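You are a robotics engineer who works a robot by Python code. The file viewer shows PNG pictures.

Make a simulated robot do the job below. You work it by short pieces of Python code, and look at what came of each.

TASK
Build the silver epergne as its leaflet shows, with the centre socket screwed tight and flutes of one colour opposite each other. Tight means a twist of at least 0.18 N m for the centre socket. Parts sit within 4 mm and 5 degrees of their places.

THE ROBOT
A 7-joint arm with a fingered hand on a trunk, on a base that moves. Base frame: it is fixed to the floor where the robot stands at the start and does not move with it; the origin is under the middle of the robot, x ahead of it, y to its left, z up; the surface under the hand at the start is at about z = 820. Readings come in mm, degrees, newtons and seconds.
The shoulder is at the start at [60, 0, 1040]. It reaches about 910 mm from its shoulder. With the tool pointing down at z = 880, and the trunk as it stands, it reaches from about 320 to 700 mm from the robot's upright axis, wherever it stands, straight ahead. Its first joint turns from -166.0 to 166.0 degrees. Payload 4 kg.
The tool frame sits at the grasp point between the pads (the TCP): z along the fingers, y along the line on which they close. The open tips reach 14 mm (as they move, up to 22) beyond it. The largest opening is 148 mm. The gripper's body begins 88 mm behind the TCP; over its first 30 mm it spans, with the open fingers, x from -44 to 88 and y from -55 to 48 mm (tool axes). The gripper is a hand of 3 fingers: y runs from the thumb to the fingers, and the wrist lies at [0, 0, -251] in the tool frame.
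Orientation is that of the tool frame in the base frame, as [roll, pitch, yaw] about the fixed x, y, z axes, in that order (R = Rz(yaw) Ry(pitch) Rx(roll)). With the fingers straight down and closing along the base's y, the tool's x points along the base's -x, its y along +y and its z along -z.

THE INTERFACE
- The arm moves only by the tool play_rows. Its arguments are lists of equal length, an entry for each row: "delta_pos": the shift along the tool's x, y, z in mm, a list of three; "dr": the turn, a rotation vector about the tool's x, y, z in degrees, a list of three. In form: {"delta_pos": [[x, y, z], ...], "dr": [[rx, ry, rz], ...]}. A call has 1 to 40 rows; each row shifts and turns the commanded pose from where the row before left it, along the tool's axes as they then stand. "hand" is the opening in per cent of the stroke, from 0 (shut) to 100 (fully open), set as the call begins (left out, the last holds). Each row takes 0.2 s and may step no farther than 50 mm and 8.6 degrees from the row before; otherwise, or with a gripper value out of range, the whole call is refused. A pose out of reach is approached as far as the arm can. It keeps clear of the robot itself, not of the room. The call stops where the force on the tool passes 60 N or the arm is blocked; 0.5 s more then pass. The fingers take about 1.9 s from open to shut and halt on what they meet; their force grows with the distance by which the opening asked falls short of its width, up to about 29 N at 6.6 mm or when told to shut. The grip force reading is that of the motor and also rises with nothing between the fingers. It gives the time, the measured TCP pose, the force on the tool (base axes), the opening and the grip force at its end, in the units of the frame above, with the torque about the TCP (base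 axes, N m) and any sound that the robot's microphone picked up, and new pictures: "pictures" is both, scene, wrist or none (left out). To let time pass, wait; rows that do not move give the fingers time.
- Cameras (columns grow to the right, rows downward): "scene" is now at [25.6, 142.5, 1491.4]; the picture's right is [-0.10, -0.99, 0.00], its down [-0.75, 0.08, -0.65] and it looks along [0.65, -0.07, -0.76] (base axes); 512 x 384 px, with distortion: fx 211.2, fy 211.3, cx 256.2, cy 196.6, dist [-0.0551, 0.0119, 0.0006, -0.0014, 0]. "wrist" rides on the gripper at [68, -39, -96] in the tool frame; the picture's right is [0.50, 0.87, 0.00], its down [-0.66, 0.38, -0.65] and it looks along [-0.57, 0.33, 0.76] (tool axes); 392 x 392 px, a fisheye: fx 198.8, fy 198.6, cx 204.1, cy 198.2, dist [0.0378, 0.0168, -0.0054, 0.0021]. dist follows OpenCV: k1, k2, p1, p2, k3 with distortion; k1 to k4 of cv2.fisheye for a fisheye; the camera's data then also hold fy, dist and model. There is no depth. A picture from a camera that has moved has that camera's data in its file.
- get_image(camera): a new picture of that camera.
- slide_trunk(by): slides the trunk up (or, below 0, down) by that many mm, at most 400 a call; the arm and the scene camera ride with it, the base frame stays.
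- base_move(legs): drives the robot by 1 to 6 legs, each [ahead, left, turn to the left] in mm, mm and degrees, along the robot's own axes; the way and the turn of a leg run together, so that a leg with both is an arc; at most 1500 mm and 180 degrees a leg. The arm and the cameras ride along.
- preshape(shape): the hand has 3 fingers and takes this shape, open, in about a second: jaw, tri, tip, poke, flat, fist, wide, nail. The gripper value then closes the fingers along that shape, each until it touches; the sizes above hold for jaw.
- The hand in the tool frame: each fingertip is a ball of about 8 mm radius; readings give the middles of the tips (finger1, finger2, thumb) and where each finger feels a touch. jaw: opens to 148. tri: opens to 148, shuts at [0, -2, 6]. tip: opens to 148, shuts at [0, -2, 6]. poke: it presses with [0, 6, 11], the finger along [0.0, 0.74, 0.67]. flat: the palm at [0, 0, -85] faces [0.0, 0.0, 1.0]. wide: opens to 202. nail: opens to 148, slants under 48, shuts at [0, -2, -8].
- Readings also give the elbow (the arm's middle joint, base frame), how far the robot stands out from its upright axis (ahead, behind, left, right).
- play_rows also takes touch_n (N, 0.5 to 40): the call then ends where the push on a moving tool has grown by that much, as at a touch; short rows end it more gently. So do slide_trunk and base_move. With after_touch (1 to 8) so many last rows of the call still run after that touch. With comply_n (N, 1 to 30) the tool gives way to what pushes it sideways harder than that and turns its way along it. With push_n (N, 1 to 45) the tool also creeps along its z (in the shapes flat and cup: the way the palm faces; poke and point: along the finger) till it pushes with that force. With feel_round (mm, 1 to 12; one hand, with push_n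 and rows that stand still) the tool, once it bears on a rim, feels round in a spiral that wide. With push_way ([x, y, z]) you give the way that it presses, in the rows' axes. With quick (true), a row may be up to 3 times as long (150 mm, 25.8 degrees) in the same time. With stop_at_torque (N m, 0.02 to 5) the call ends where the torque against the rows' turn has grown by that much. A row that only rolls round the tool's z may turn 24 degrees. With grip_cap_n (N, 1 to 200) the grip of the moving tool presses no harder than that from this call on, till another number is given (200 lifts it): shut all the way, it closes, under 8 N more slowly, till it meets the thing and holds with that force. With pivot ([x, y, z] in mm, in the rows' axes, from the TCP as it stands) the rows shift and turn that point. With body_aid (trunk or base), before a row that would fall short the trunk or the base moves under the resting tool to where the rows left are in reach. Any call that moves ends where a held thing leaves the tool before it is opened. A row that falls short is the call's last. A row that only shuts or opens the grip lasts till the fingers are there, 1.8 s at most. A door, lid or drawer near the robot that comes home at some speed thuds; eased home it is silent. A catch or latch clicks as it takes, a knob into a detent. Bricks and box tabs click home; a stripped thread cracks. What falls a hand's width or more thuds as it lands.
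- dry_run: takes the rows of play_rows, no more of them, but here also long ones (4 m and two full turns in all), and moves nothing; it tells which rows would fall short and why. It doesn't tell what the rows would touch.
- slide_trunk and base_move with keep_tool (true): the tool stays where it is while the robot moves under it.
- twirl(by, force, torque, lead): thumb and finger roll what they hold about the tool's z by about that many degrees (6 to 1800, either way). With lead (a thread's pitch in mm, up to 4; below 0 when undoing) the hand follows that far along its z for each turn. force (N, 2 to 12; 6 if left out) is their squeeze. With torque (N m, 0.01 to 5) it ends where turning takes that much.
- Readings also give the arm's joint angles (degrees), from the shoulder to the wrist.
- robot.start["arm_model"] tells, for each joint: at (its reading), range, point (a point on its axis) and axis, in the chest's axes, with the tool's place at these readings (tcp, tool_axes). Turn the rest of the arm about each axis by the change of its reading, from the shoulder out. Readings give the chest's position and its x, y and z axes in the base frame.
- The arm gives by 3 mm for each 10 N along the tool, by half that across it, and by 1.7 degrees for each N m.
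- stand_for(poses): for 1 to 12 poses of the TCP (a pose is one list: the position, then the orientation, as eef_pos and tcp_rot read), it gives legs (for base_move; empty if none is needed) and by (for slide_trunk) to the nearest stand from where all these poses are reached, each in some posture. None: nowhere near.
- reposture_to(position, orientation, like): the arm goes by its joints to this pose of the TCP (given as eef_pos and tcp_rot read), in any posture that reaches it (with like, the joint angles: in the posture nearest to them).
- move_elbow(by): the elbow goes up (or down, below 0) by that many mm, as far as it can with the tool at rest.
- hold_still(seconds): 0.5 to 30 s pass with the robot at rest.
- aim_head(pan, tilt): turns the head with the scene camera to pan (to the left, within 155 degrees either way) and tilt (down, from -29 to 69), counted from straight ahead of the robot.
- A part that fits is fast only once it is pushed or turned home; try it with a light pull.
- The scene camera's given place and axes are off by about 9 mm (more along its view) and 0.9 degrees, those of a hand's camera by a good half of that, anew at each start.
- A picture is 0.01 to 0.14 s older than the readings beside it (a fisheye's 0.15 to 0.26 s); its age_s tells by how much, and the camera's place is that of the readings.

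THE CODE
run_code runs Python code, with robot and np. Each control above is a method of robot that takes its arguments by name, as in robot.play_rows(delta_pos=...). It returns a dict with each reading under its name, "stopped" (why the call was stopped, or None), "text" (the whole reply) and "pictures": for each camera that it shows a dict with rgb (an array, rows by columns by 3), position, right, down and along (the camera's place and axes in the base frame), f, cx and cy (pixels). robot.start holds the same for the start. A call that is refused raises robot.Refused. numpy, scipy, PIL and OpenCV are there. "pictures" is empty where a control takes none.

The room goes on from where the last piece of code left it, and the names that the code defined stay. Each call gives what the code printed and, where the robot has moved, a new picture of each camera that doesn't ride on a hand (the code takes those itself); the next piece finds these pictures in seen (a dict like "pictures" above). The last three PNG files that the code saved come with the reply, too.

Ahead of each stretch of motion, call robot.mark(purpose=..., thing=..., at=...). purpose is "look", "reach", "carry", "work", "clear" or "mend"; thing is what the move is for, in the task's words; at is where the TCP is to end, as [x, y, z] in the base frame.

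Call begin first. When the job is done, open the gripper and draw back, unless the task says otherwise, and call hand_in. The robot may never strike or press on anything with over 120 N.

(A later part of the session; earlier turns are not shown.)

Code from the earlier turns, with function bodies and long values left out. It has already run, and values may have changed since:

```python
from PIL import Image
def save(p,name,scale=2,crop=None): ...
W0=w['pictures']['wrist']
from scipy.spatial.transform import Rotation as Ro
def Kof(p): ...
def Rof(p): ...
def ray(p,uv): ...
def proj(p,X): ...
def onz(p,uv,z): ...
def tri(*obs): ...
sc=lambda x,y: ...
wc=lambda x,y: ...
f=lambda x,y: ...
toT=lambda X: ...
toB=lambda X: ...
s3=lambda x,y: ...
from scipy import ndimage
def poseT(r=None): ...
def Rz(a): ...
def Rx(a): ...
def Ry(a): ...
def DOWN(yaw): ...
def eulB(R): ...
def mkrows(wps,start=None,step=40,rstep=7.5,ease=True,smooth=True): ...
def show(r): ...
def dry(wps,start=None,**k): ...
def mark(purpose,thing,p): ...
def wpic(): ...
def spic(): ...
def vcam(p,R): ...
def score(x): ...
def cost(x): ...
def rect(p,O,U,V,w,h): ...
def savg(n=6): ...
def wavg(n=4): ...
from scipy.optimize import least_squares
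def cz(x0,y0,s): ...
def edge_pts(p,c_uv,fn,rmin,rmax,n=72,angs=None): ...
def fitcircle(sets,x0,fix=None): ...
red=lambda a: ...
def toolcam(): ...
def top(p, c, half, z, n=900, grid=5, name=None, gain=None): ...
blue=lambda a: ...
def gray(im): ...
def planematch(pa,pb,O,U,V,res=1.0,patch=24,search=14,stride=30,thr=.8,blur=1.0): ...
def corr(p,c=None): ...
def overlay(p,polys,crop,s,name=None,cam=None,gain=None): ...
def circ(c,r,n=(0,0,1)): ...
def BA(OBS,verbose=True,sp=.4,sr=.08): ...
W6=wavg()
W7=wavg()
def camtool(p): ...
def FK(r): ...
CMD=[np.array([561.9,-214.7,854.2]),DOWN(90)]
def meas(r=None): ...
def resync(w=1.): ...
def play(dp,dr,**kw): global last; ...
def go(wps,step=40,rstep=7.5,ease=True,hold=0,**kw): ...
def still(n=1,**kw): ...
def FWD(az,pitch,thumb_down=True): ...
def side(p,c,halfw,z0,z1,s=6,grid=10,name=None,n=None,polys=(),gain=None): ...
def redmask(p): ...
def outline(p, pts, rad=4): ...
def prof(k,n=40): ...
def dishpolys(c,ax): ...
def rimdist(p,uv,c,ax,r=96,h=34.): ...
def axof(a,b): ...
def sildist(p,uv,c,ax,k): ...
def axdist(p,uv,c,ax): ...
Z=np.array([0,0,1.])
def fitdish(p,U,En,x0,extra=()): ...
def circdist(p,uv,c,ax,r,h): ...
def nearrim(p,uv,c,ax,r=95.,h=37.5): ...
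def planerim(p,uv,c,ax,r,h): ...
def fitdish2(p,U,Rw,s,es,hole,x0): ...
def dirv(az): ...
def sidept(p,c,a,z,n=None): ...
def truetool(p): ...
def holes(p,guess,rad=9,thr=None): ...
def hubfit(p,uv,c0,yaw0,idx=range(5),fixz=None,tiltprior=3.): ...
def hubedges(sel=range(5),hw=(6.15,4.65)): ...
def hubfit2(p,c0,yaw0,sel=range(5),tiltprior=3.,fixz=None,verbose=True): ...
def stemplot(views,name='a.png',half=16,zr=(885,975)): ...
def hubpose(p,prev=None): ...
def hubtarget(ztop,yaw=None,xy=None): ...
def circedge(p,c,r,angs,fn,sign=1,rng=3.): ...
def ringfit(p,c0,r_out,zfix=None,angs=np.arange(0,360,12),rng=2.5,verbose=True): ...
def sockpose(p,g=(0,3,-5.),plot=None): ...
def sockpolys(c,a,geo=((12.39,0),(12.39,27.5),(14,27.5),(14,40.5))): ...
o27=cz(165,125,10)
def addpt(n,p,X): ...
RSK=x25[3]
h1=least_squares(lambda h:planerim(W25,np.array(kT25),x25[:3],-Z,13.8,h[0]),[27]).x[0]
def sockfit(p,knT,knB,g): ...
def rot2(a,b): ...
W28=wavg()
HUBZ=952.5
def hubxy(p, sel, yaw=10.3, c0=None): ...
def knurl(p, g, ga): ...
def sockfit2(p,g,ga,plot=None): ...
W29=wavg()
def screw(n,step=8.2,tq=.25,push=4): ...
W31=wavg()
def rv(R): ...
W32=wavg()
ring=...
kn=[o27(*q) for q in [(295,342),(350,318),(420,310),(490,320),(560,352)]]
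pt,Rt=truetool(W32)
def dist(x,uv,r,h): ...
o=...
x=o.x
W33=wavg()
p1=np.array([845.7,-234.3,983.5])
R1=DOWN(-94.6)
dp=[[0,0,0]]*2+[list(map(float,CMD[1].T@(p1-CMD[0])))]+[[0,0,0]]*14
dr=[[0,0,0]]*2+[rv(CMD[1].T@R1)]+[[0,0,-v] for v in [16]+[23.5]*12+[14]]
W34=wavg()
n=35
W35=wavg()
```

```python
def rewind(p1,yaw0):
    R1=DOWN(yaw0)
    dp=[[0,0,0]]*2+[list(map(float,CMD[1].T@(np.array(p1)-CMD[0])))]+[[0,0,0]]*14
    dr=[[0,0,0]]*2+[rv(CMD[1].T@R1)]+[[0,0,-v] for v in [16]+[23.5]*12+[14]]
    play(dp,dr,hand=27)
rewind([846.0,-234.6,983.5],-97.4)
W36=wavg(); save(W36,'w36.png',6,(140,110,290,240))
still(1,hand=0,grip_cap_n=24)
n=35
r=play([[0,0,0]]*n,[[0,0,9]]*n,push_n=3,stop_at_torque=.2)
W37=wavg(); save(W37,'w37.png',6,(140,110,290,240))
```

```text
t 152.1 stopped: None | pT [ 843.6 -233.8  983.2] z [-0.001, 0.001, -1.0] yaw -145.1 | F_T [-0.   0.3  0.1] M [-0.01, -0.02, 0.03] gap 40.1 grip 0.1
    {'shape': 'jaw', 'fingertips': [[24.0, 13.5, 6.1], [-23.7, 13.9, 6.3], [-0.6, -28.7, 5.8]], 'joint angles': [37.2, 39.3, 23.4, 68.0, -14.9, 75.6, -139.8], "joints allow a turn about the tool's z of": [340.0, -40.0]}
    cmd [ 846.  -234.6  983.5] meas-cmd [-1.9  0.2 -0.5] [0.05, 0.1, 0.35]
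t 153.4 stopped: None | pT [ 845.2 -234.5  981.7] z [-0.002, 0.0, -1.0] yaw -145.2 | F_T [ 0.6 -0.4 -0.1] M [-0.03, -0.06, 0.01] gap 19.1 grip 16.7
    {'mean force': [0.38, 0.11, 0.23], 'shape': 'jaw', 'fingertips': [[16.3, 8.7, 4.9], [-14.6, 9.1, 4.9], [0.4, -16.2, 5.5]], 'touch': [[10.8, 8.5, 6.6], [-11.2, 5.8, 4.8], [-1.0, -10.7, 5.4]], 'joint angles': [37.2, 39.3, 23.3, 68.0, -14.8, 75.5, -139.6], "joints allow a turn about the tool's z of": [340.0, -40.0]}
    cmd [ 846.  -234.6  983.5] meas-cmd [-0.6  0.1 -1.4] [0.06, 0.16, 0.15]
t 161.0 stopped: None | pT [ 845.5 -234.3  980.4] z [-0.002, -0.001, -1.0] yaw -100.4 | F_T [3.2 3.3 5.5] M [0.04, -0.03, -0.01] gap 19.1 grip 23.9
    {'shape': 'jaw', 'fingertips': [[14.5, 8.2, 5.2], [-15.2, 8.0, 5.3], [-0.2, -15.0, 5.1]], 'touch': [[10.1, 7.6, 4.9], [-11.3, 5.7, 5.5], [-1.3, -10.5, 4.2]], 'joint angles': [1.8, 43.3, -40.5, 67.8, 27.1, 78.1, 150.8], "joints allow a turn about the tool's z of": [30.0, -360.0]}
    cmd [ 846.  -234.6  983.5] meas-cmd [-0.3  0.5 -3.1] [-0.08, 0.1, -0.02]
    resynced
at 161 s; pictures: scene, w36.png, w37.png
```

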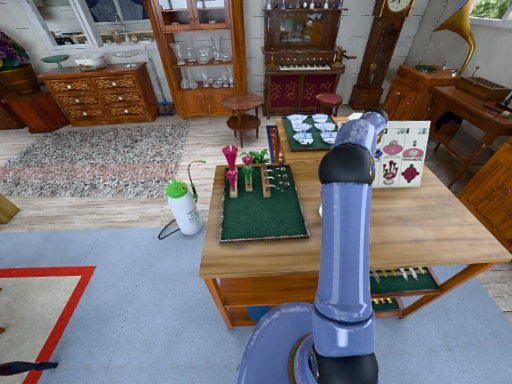

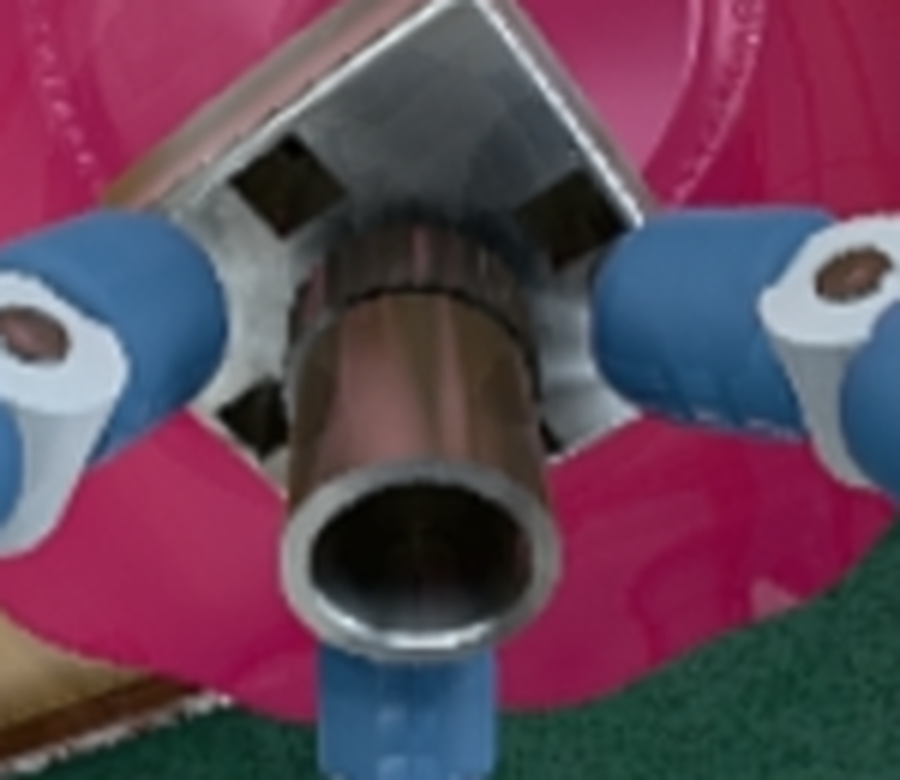

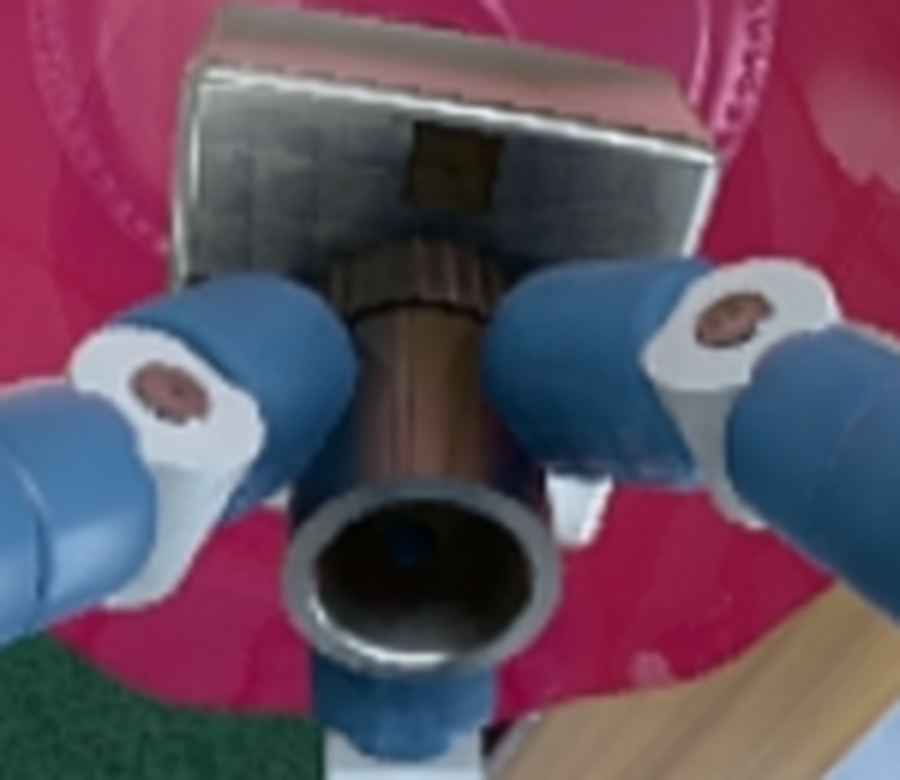

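```python
def sockheight(p,sel,plot=None):
    best=None
    c,R=hubfit2(p,[*hubxy(p,sel),HUBZ],10.3,sel=sel,tiltprior=.05,fixz=HUBZ)
    C=corr(p); gi=p['rgb'].astype(float); out=[]
    n=toT(C['position'])-c; n[2]=0; n/=np.linalg.norm(n); e=np.cross(Z,n)
    # inner edge of the top ring
    cc=np.array([*c[:2],996.5]); r=9.6
    for it in range(3):
        uv=circedge(p,cc,r,np.arange(0,360,10),lambda a:a.mean(2),sign=1,rng=2.)
        def fun(x): return planerim(p,uv,np.array([*(c[:2]+x[0]*e[:2]),x[1]]),Z,x[2],0)
        x=least_squares(fun,[0,996,9.6],loss='cauchy',f_scale=.2).x; cc=np.array([*(c[:2]+x[0]*e[:2]),x[1]]); r=x[2]
    hs=np.arange(-2,22,.05); prof_=np.mean([ndimage.map_coordinates(gi.mean(2),proj(C,toB(c+hs[:,None]*Z+13.4*(n*np.cos(A)+e*np.sin(A)))).T[::-1],order=3) for A in np.radians(np.arange(-40,41,5))],0)
    i=np.argmin(np.where(hs>10,prof_,999)); print('ring side,z,r',np.round(x,2),'above hub',round(x[1]-HUBZ,2),'shoulder above hub',round(hs[i],2))
    return c
ims=[]
for p in (W32,W34,W36):
    c=sockheight(p,[3,4]); ims.append(np.array(side(p,c+[0,0,0],25,925,1015,s=8,grid=5,gain=.6)))
Image.fromarray(np.hstack(ims)).save('a.png')
for p in (W28,W29): sockheight(p,[3,4])
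```

```text
hub xy [ 844.2 -235.5] mad 0.32
hub [843.99, -236.16, 952.57, 12.24, -0.01, -0.0, 0.18] rms px 0.41
ring side,z,r [  0.4 996.3   9.5] above hub 43.79 shoulder above hub 18.2
hub xy [ 844.1 -236.5] mad 0.16
hub [844.19, -237.26, 952.55, 12.37, -0.0, -0.0, 0.14] rms px 0.4
ring side,z,r [  0.9 995.    9.4] above hub 42.55 shoulder above hub 17.65
hub xy [ 844.7 -234.3] mad 0.35
hub [844.49, -235.49, 952.59, 13.36, -0.01, -0.0, 0.28] rms px 0.48
ring side,z,r [  0.3 994.5   9.4] above hub 42.0 shoulder above hub 16.1
hub xy [ 844.5 -235.2] mad 0.13
hub [844.59, -235.55, 952.55, 10.86, -0.0, -0.0, 0.18] rms px 0.42
ring side,z,r [ -1.  999.3  11.2] above hub 46.76 shoulder above hub 12.75
hub xy [ 844.6 -236.2] mad 0.1
hub [844.55, -236.72, 952.55, 11.14, -0.01, -0.0, 0.14] rms px 0.42
ring side,z,r [  0.4 997.    9.4] above hub 44.47 shoulder above hub 18.9
at 161 s; pictures: a.png
```

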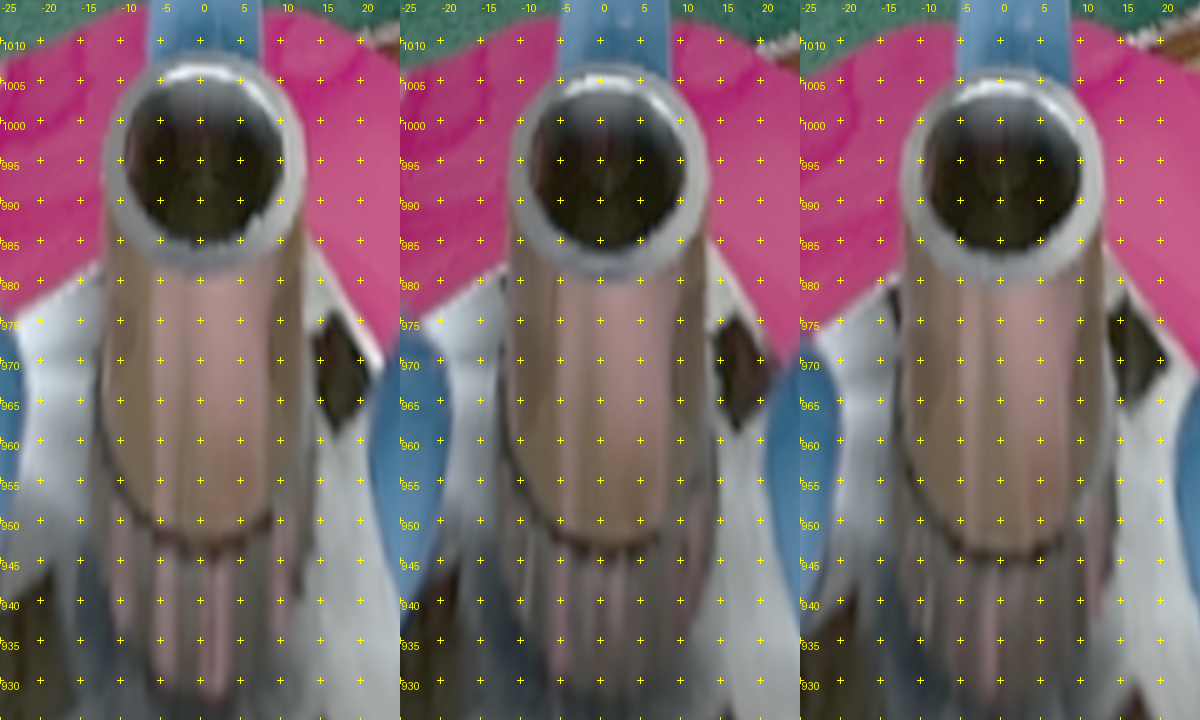

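```python
rewind([846.3,-234.0,982.5],-100.4+2)
W38=wavg(); sockheight(W38,[3,4])
still(1,hand=0,grip_cap_n=24)
n=36
r=play([[0,0,0]]*n,[[0,0,9]]*n,push_n=2,stop_at_torque=.2)
W39=wavg(); save(W39,'w39.png',6,(140,110,290,240))
```

```text
t 166.1 stopped: None | pT [ 845.1 -234.7  980.9] z [0.002, -0.0, -1.0] yaw -146.1 | F_T [-0.6 -0.4 -0.6] M [0.03, 0.01, -0.02] gap 39.1 grip 0.1
    {'shape': 'jaw', 'fingertips': [[23.6, 14.0, 6.2], [-24.2, 13.5, 6.1], [-0.2, -28.0, 6.2]], 'joint angles': [37.2, 39.3, 23.4, 68.4, -15.2, 75.0, -138.5], "joints allow a turn about the tool's z of": [340.0, -40.0]}
    cmd [ 846.3 -234.   982.5] meas-cmd [-1.  -0.6 -1.7] [0.06, -0.15, 0.29]
hub xy [ 843.7 -233.9] mad 0.23
hub [843.69, -235.23, 952.55, 13.9, -0.0, -0.0, 0.15] rms px 0.44
ring side,z,r [  0.6 993.    9.4] above hub 40.55 shoulder above hub 15.4
t 168.3 stopped: None | pT [ 845.7 -232.4  979.4] z [0.001, 0.001, -1.0] yaw -146.3 | F_T [ 1.9 -1.5 -3.2] M [-0.02, -0.0, -0.01] gap 18.4 grip 23.9
    {'mean force': [0.76, 0.24, 0.17], 'shape': 'jaw', 'fingertips': [[15.0, 8.4, 5.7], [-14.4, 8.1, 5.9], [0.0, -15.2, 5.8]], 'touch': [[11.9, 6.8, 4.7], [-10.7, 6.4, 5.9], [-1.0, -10.6, 4.8]], 'joint angles': [37.2, 39.3, 23.3, 68.5, -15.1, 75.0, -138.3], "joints allow a turn about the tool's z of": [340.0, -40.0]}
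    cmd [ 846.3 -234.   982.5] meas-cmd [-0.5  0.4 -3.1] [0.04, -0.07, 0.05]
t 175.1 stopped: stopped in row 30: the torque grew by the amount asked; the commanded pose is now the measured one | pT [ 843.7 -232.3  978. ] z [-0.002, 0.008, -1.0] yaw -49.4 | F_T [-1.6  0.3  0. ] M [0.02, 0.02, 0.23] gap 17.9 grip 24.4
    {'shape': 'jaw', 'fingertips': [[15.5, 5.5, 5.8], [-14.5, 11.7, 4.9], [0.0, -15.2, 5.8]], 'touch': [[12.0, 5.1, 5.4], [-10.1, 8.5, 5.7], [0.8, -10.6, 4.3]], 'joint angles': [6.6, 40.5, -30.2, 68.9, 20.1, 75.4, 103.8], "joints allow a turn about the tool's z of": [80.0, -300.0], 'stopped in row 30': 'the torque grew by the amount asked; the commanded pose is now the measured one'}
    cmd [ 846.3 -234.   982.5] meas-cmd [-2.8  0.9 -4.6] [0.42, -0.05, 61.0]
    resynced
at 175 s; pictures: scene, w39.png
```

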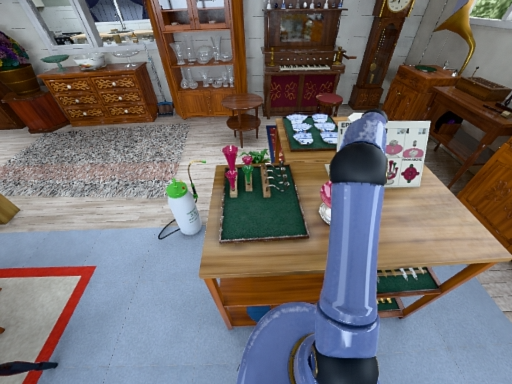

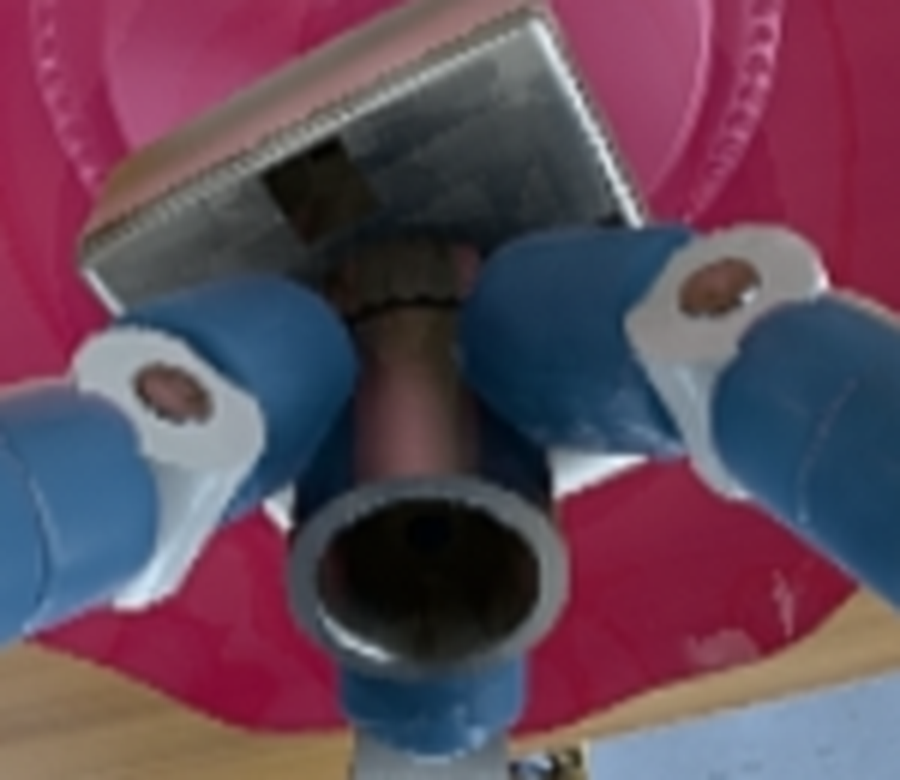

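```python
r=play([[0,0,0]]*5,[[0,0,1.]]*3+[[0,0,0]]*2,stop_at_torque=.09)
```

```text
t 176.7 stopped: stopped in row 4: the torque grew by the amount asked; the commanded pose is now the measured one | pT [ 843.7 -232.2  977.8] z [-0.003, 0.007, -1.0] yaw -51.4 | F_T [0.9 0.9 1.1] M [-0.03, -0.02, 0.32] gap 18.1 grip 24.1
    {'shape': 'jaw', 'fingertips': [[15.2, 7.6, 5.8], [-15.9, 8.4, 5.1], [0.3, -14.3, 5.6]], 'touch': [[9.8, 7.4, 4.9], [-12.3, 6.5, 4.9], [0.0, -9.9, 4.8]], 'joint angles': [6.5, 40.7, -30.6, 68.6, 20.4, 75.6, 105.6], "joints allow a turn about the tool's z of": [80.0, -310.0], 'stopped in row 4': 'the torque grew by the amount asked; the commanded pose is now the measured one'}
    cmd [ 843.5 -233.1  977.9] meas-cmd [0.4 0.4 0.1] [-0.01, 0.02, 1.02]
    resynced
at 177 s; pictures: scene
```

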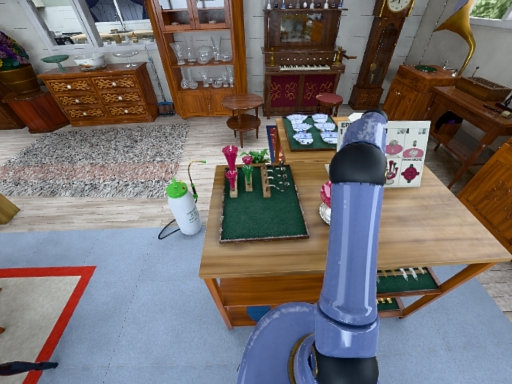

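```python
ims=[np.array(side(p,(600,-96.8),70,820,905,s=9,grid=5,n=(0,1),gain=.7)) for p in (W6,W7)]
Image.fromarray(np.vstack(ims)).save('a.png')
a6=cz(235,180,9)
top(W0,(600,-20),110,860,n=1100,grid=10,name='b.png')
save(W31,'c.png',10,(0,120,110,240))
```

```text
at 177 s; pictures: a.png, b.png, c.png
```

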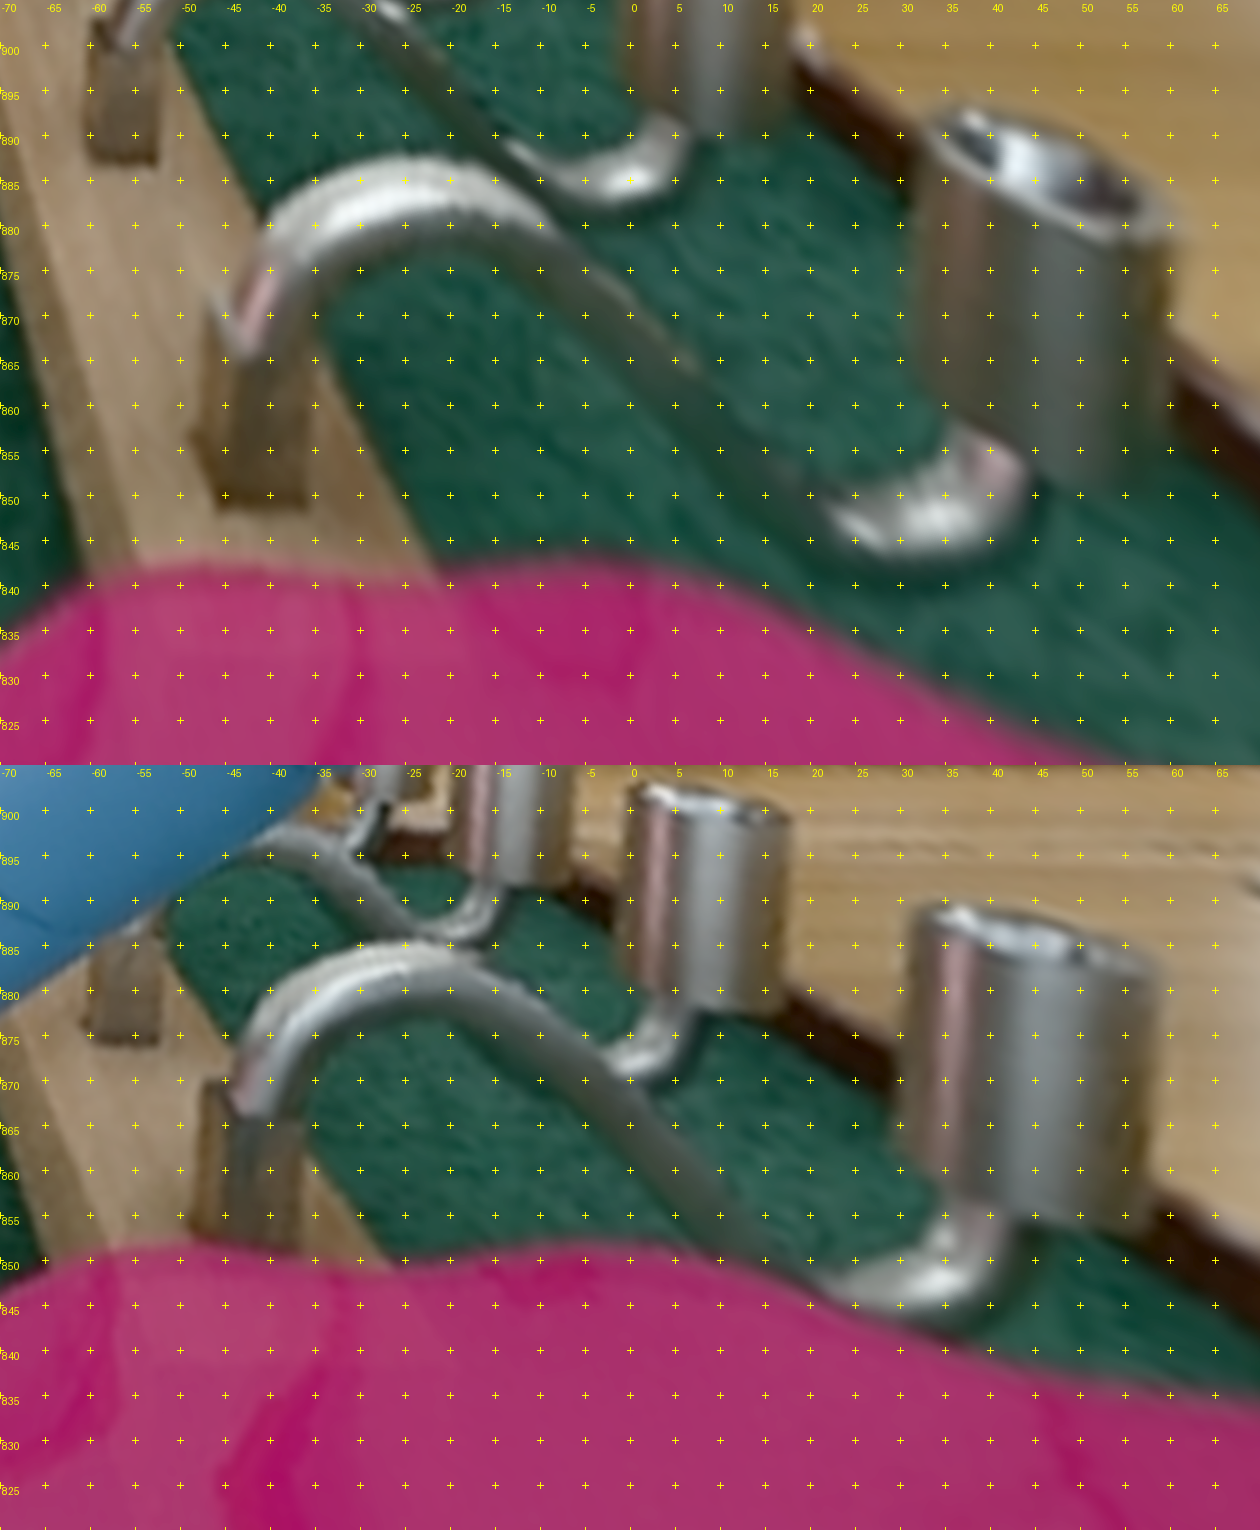

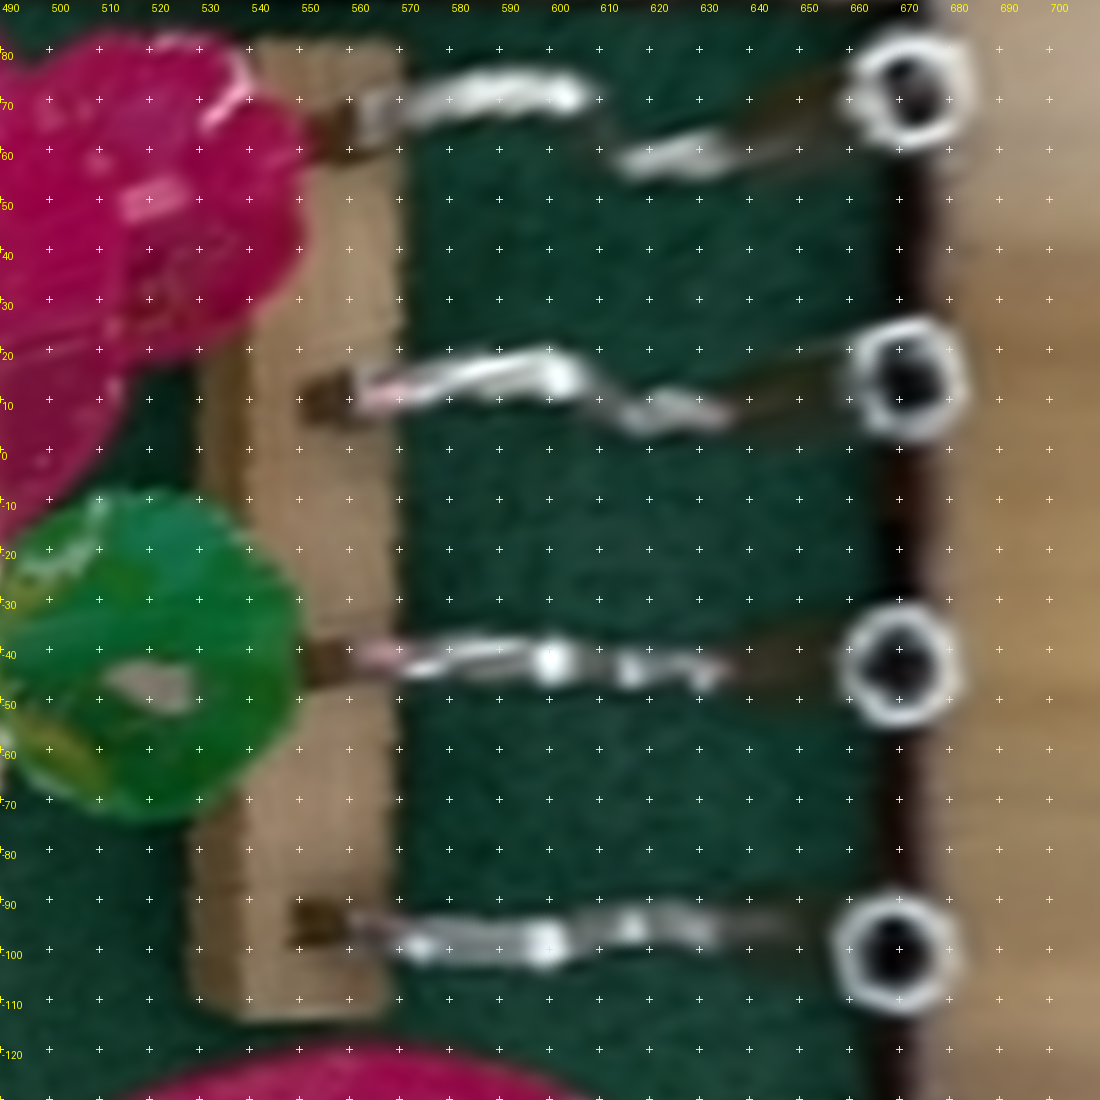

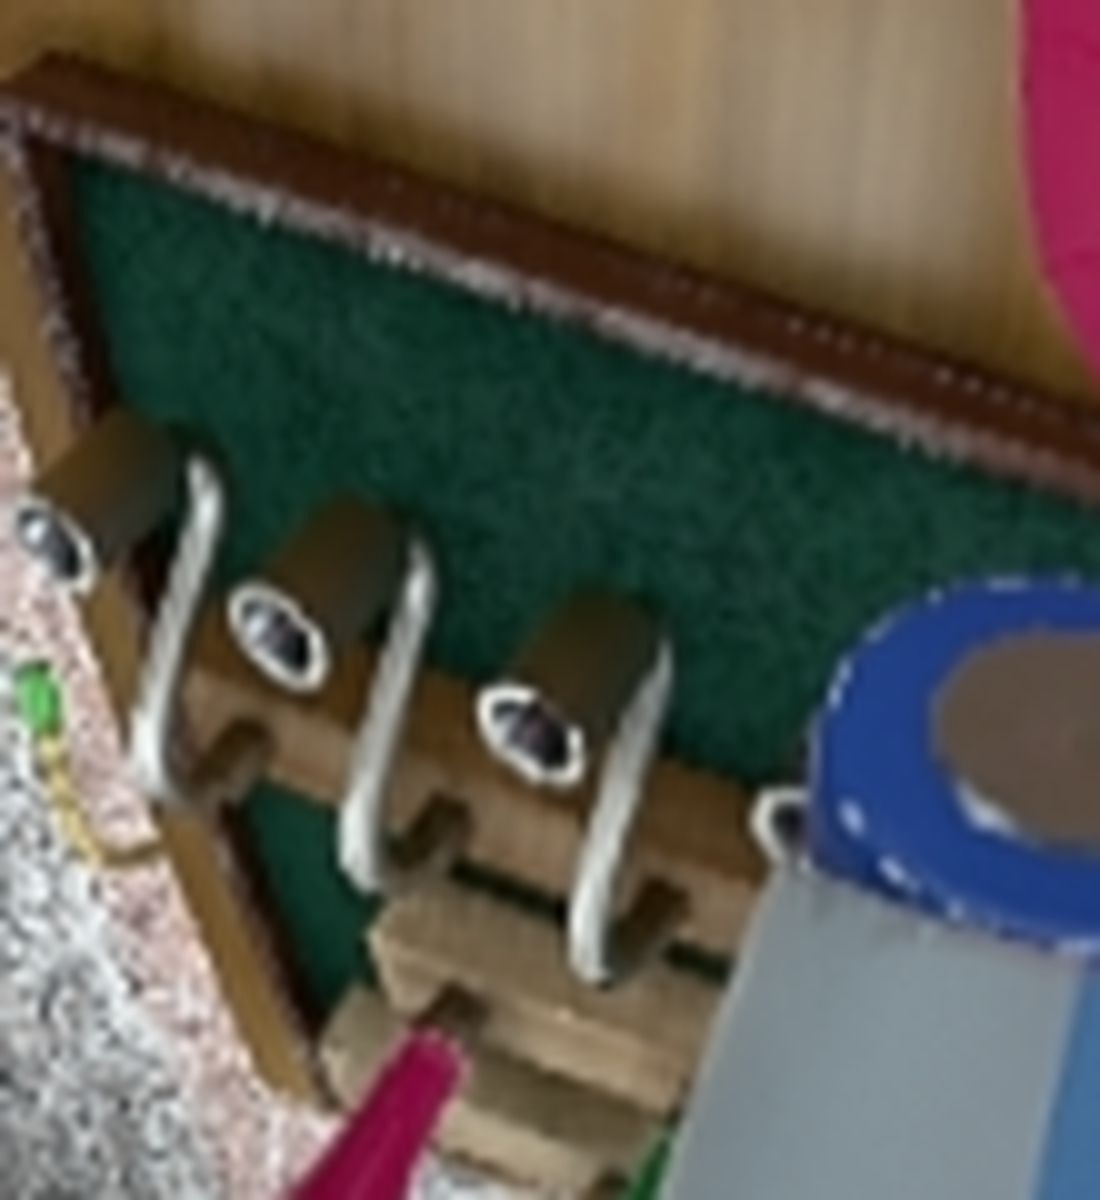

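```python
mark('clear','centre socket',CMD[0]+[0,0,100])
still(1,hand=28)
last=robot.slide_trunk(by=100); show(last); print(last['chest position'],last['trunk travel left (down, up)'])
W40=wavg(); save(W40,'w40.png',3); c40,R40=hubfit2(W40,[845,-234.4,952.5],10.3,sel=[1,2,3,4],tiltprior=.5)
mark('reach','branch 1',[645.6,-96.8,880])
last=robot.base_move(legs=[[30,0,0]]); show(last); print(toT([*last['robot x, y, heading'][:2],0]),last['robot x, y, heading'],last['stands out'])
resync(); print(CMD[0])
```

```text
t 178.9 stopped: None | pT [ 843.6 -231.9  976.9] z [-0.004, 0.006, -1.0] yaw -52.0 | F_T [0.  0.1 0.2] M [0.02, 0.03, -0.02] gap 41.6 grip 0.1
    {'mean force': [0.19, 0.12, 0.39], 'shape': 'jaw', 'fingertips': [[25.5, 13.6, 4.6], [-25.0, 14.5, 5.3], [0.0, -27.7, 5.5]], 'joint angles': [6.4, 40.8, -30.7, 68.8, 20.5, 75.4, 106.1], "joints allow a turn about the tool's z of": [80.0, -310.0]}
    cmd [ 843.9 -232.7  978. ] meas-cmd [-0.2  0.1 -1.4] [-0.06, 0.04, -0.58]
t 180.7 stopped: None | pT [ 843.4 -231.9 1075.8] z [-0.003, 0.007, -1.0] yaw -52.0 | F_T [0.4 0.6 0. ] M [0.02, 0.02, 0.0] gap 41.6 grip 0.1
    {'shape': 'jaw', 'fingertips': [[24.2, 13.8, 6.8], [-25.0, 14.5, 5.3], [0.0, -27.7, 5.5]], 'joint angles': [6.6, 40.7, -30.5, 68.6, 20.3, 75.6, 106.2]}
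[839.5, -571.1, 1137.9] [-575.0, 15.0]
hub [844.99, -235.42, 954.55, 9.39, 0.38, 0.06, -0.06] rms px 0.17
t 181.8 stopped: None | pT [ 844.  -203.7 1075.9] z [-0.004, 0.006, -1.0] yaw -52.0 | F_T [0.5 1.  0.7] M [-0.02, -0.03, 0.0] gap 41.6 grip 0.1
    {'shape': 'jaw', 'fingertips': [[24.2, 13.8, 6.8], [-25.0, 14.5, 5.3], [0.0, -27.7, 5.5]], 'joint angles': [6.6, 40.7, -30.5, 68.5, 20.3, 75.7, 106.2]}
[ 618.4 -776.2    0. ] [828.0, -547.1, 108.2] [672.0, 294.0, 328.0, 323.0]
[ 843.6 -203.2 1075.7]
at 182 s; pictures: scene, w40.png
```

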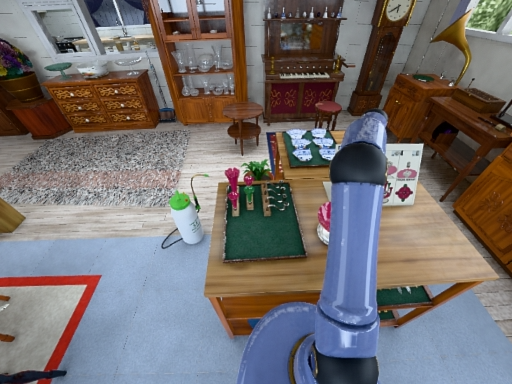

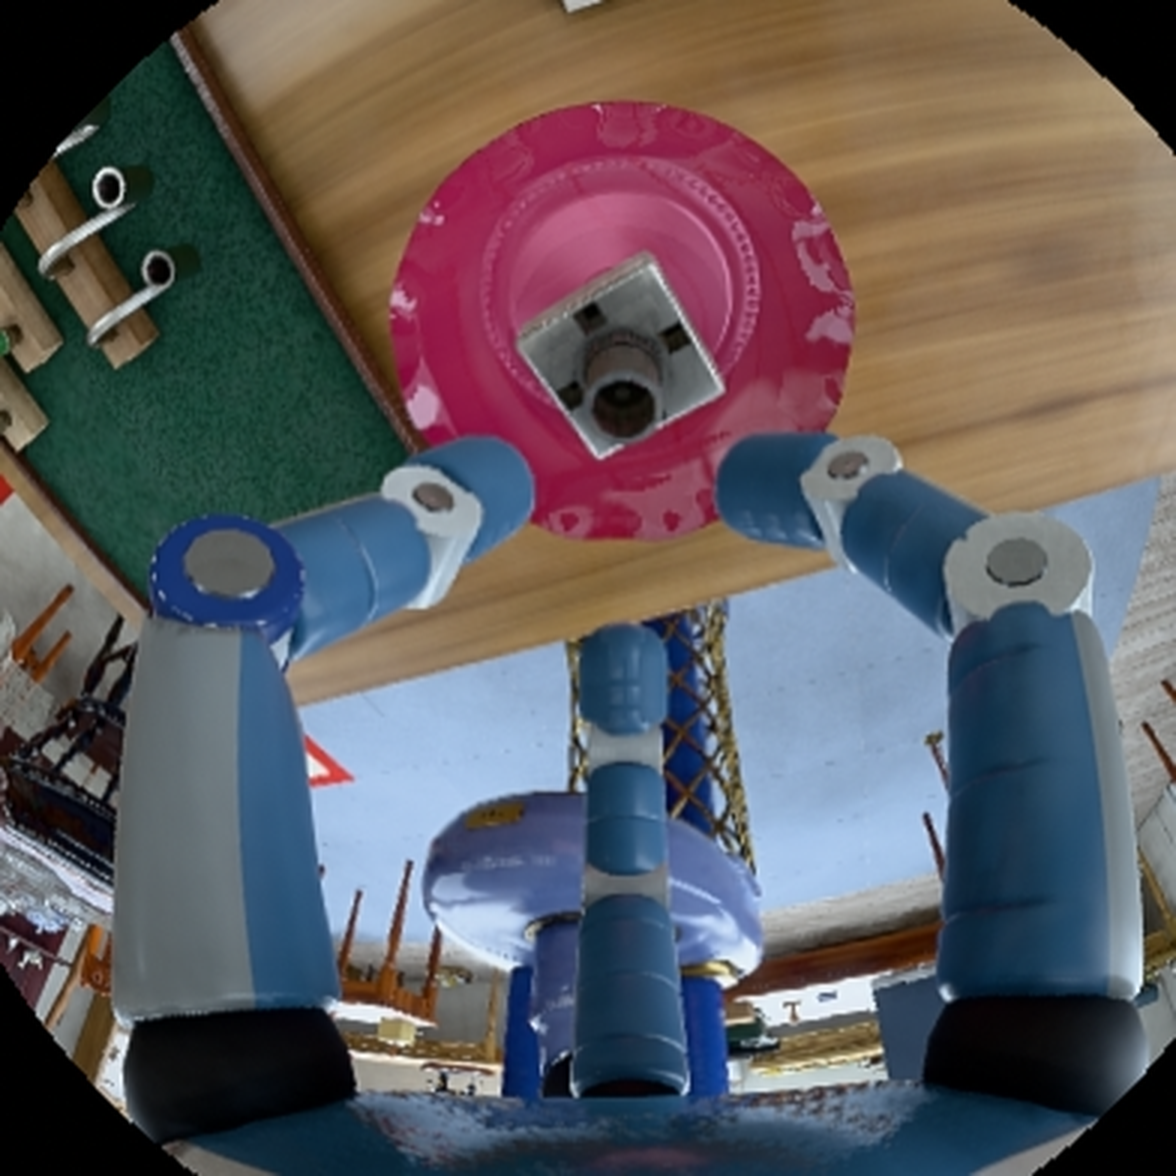

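```python
CUP=[np.array(c) for c in ([645.6,-96.8],[646.2,-43.4],[647.4,9.4],[648.6,62.5])]; CUPZ=886.5
def LEAN(D,al): # thumb toward the peg, y along the branch (direction D), tool leaning by al toward D+90
    return Ro.from_rotvec(np.r_[dirv(D),0]*al,degrees=True).as_matrix()@DOWN(D)
print(np.round(LEAN(0,30),2))
wp=[([740,-150,1040],DOWN(-28)),([660,-104,960],DOWN(-4)),([*CUP[0],910],DOWN(-1))]
d=dry(wp+[([*CUP[0],880],None)],start=CMD)
if 'every row' in d['text']:
    go(wp,step=36); W41=wavg(); save(W41,'w41.png',3); x=ringfit(W41,[*CUP[0],CUPZ],11,zfix=CUPZ); print(truetool(W41)[0]); top(W41,(610,-97),60,CUPZ,n=960,grid=10,name='a.png',gain=.7)
```

```text
[[ 0.   1.   0. ]
 [ 0.9  0.   0.5]
 [ 0.5  0.  -0.9]]
10 rows: every row is in reach
fingertips at the last pose, as now bent (base frame): [[650.0, 136.0, 875.0], [665.0, 88.0, 875.0], [617.0, 100.0, 875.0]]
t 184.3 stopped: None | pT [645.5 -96.1 911.5] z [-0.0, -0.003, -1.0] yaw -1.0 | F_T [0.1 0.2 0.1] M [0.01, 0.02, -0.04] gap 41.6 grip 0.1
    {'shape': 'jaw', 'fingertips': [[24.2, 13.8, 6.8], [-25.0, 14.5, 5.3], [0.0, -27.7, 5.5]], 'joint angles': [-4.9, 61.6, -16.0, 55.2, 15.3, 65.1, 81.6], "joints allow a turn about the tool's z of": [100.0, -280.0]}
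    cmd [645.6 -96.8 910. ] meas-cmd [0.1 0.5 1.6] [-0.17, -0.09, 0.01]
ring [645.7, -98.47, 886.5, 10.28] 0.21
[646.7 -98.4 910.6]
at 184 s; pictures: scene, w41.png, a.png
```

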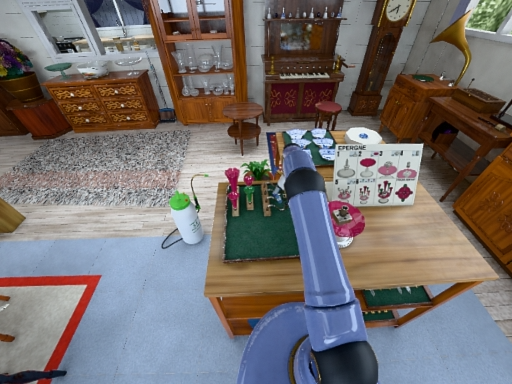

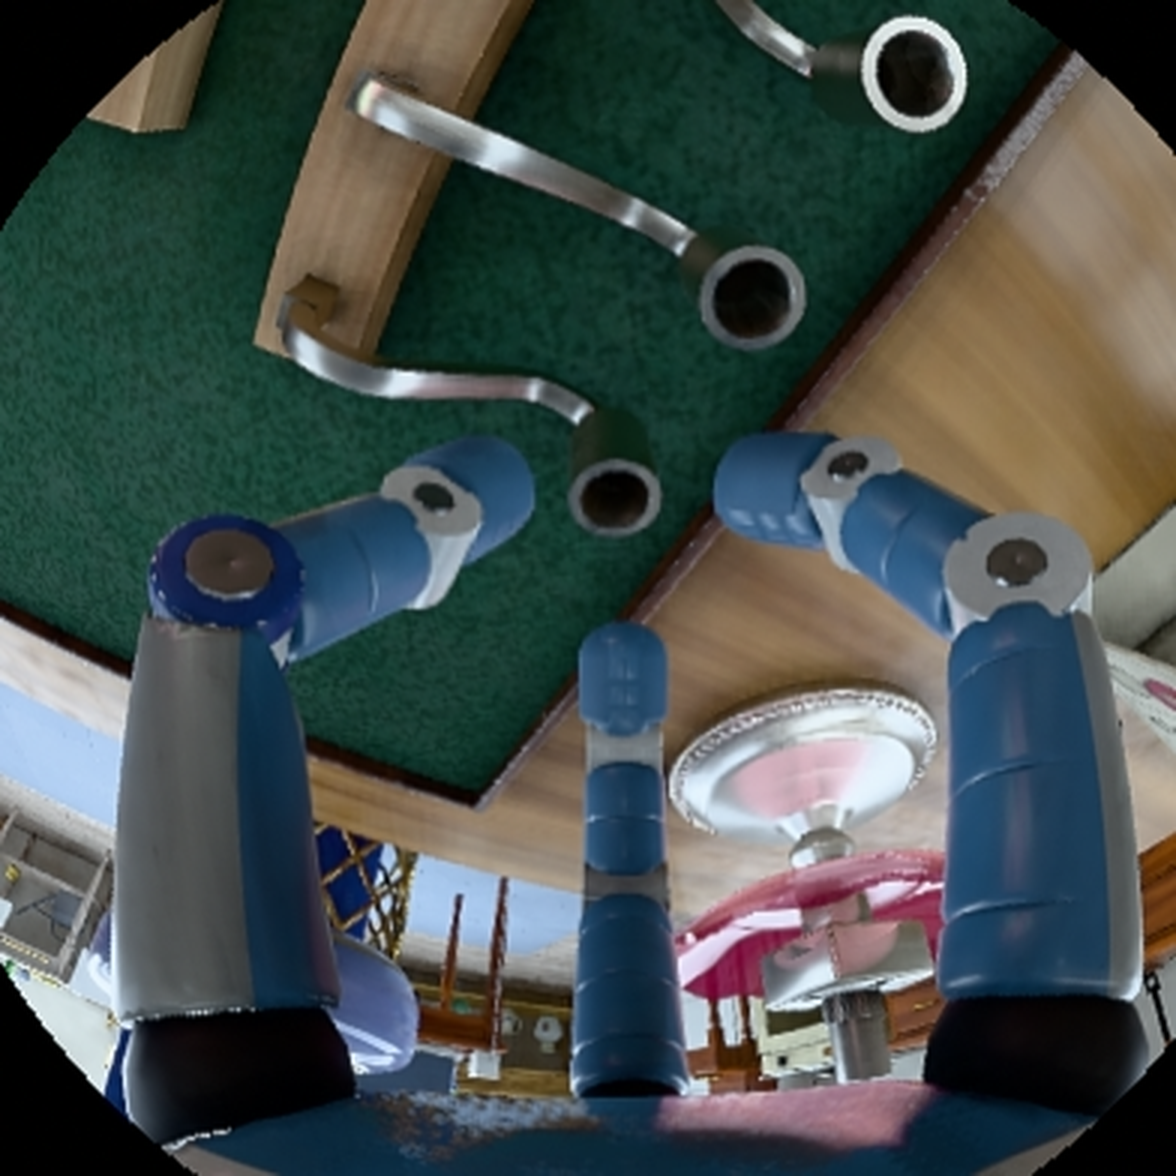

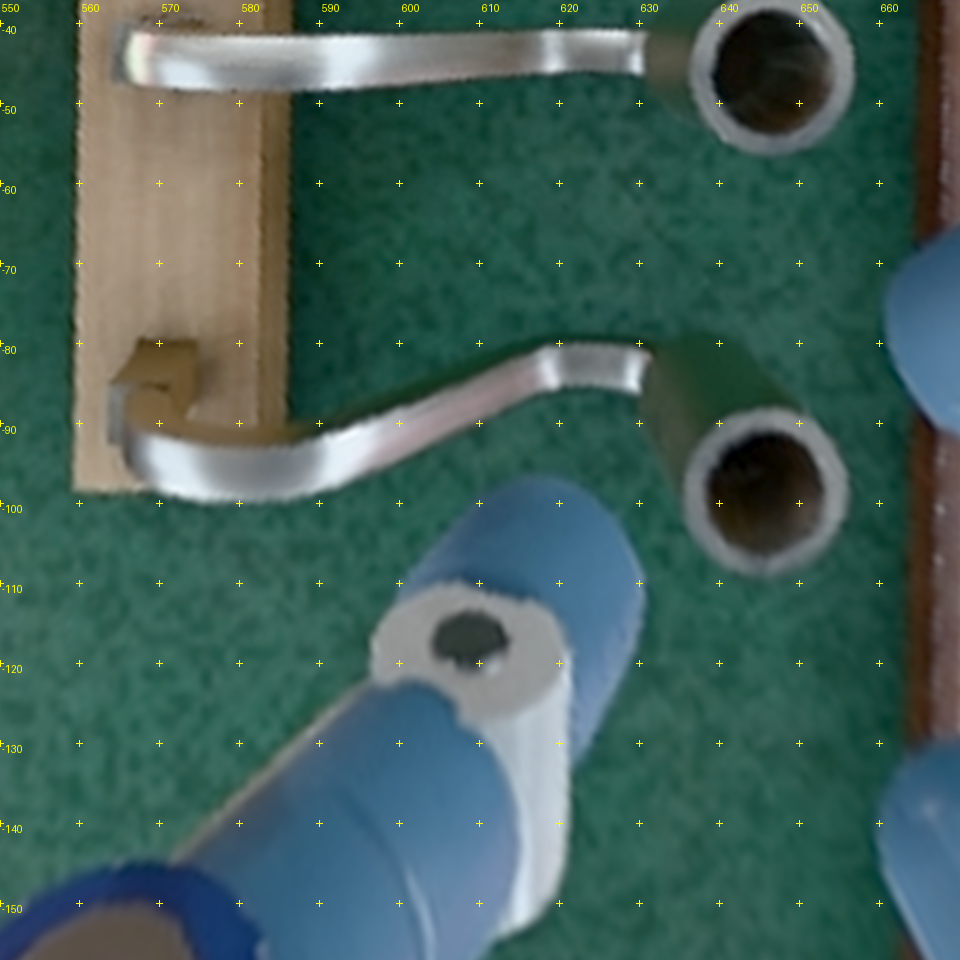

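```python
pg=CMD[0]+[-1.0,-.1,0]; pg[2]=879
go([(pg+[0,0,18],None),(pg,None)],step=10)
W42a=wavg(2)
still(1,hand=0,grip_cap_n=20); print(toT(last['mean force']))
W42=wavg(); save(W42,'w42.png',6,(60,60,260,240))
```

```text
t 185.6 stopped: None | pT [644.8 -96.3 879.5] z [-0.0, -0.003, -1.0] yaw -1.0 | F_T [-0.3 -0.  -0.1] M [0.03, -0.01, -0.01] gap 41.6 grip 0.0
    {'shape': 'jaw', 'fingertips': [[24.2, 13.8, 6.8], [-25.0, 14.5, 5.3], [0.0, -27.7, 5.5]], 'joint angles': [-4.8, 64.4, -15.6, 55.6, 15.8, 62.0, 81.5], "joints allow a turn about the tool's z of": [100.0, -280.0]}
    cmd [644.6 -96.9 879. ] meas-cmd [0.4 0.2 0.3] [-0.22, -0.06, -0.05]
t 187.3 stopped: None | pT [643.7 -96.8 879.8] z [-0.0, -0.003, -1.0] yaw -1.0 | F_T [-1.3 -0.3 -0.1] M [-0.04, 0.04, 0.0] gap 15.2 grip 14.6
    {'mean force': [-0.33, 0.01, 0.01], 'shape': 'jaw', 'fingertips': [[12.5, 8.5, 4.9], [-13.1, 9.0, 5.6], [0.2, -14.7, 6.0]], 'touch': [[8.1, 6.0, 4.5], [-9.3, 5.9, 6.3], [0.0, -10.4, 5.5]], 'joint angles': [-4.9, 64.3, -15.5, 55.6, 15.8, 62.0, 81.5], "joints allow a turn about the tool's z of": [100.0, -280.0]}
    cmd [644.6 -96.9 879. ] meas-cmd [-1.3  0.2  0.9] [-0.17, -0.01, 0.02]
[-0.3  0.1  0. ]
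at 187 s; pictures: scene, w42.png
```

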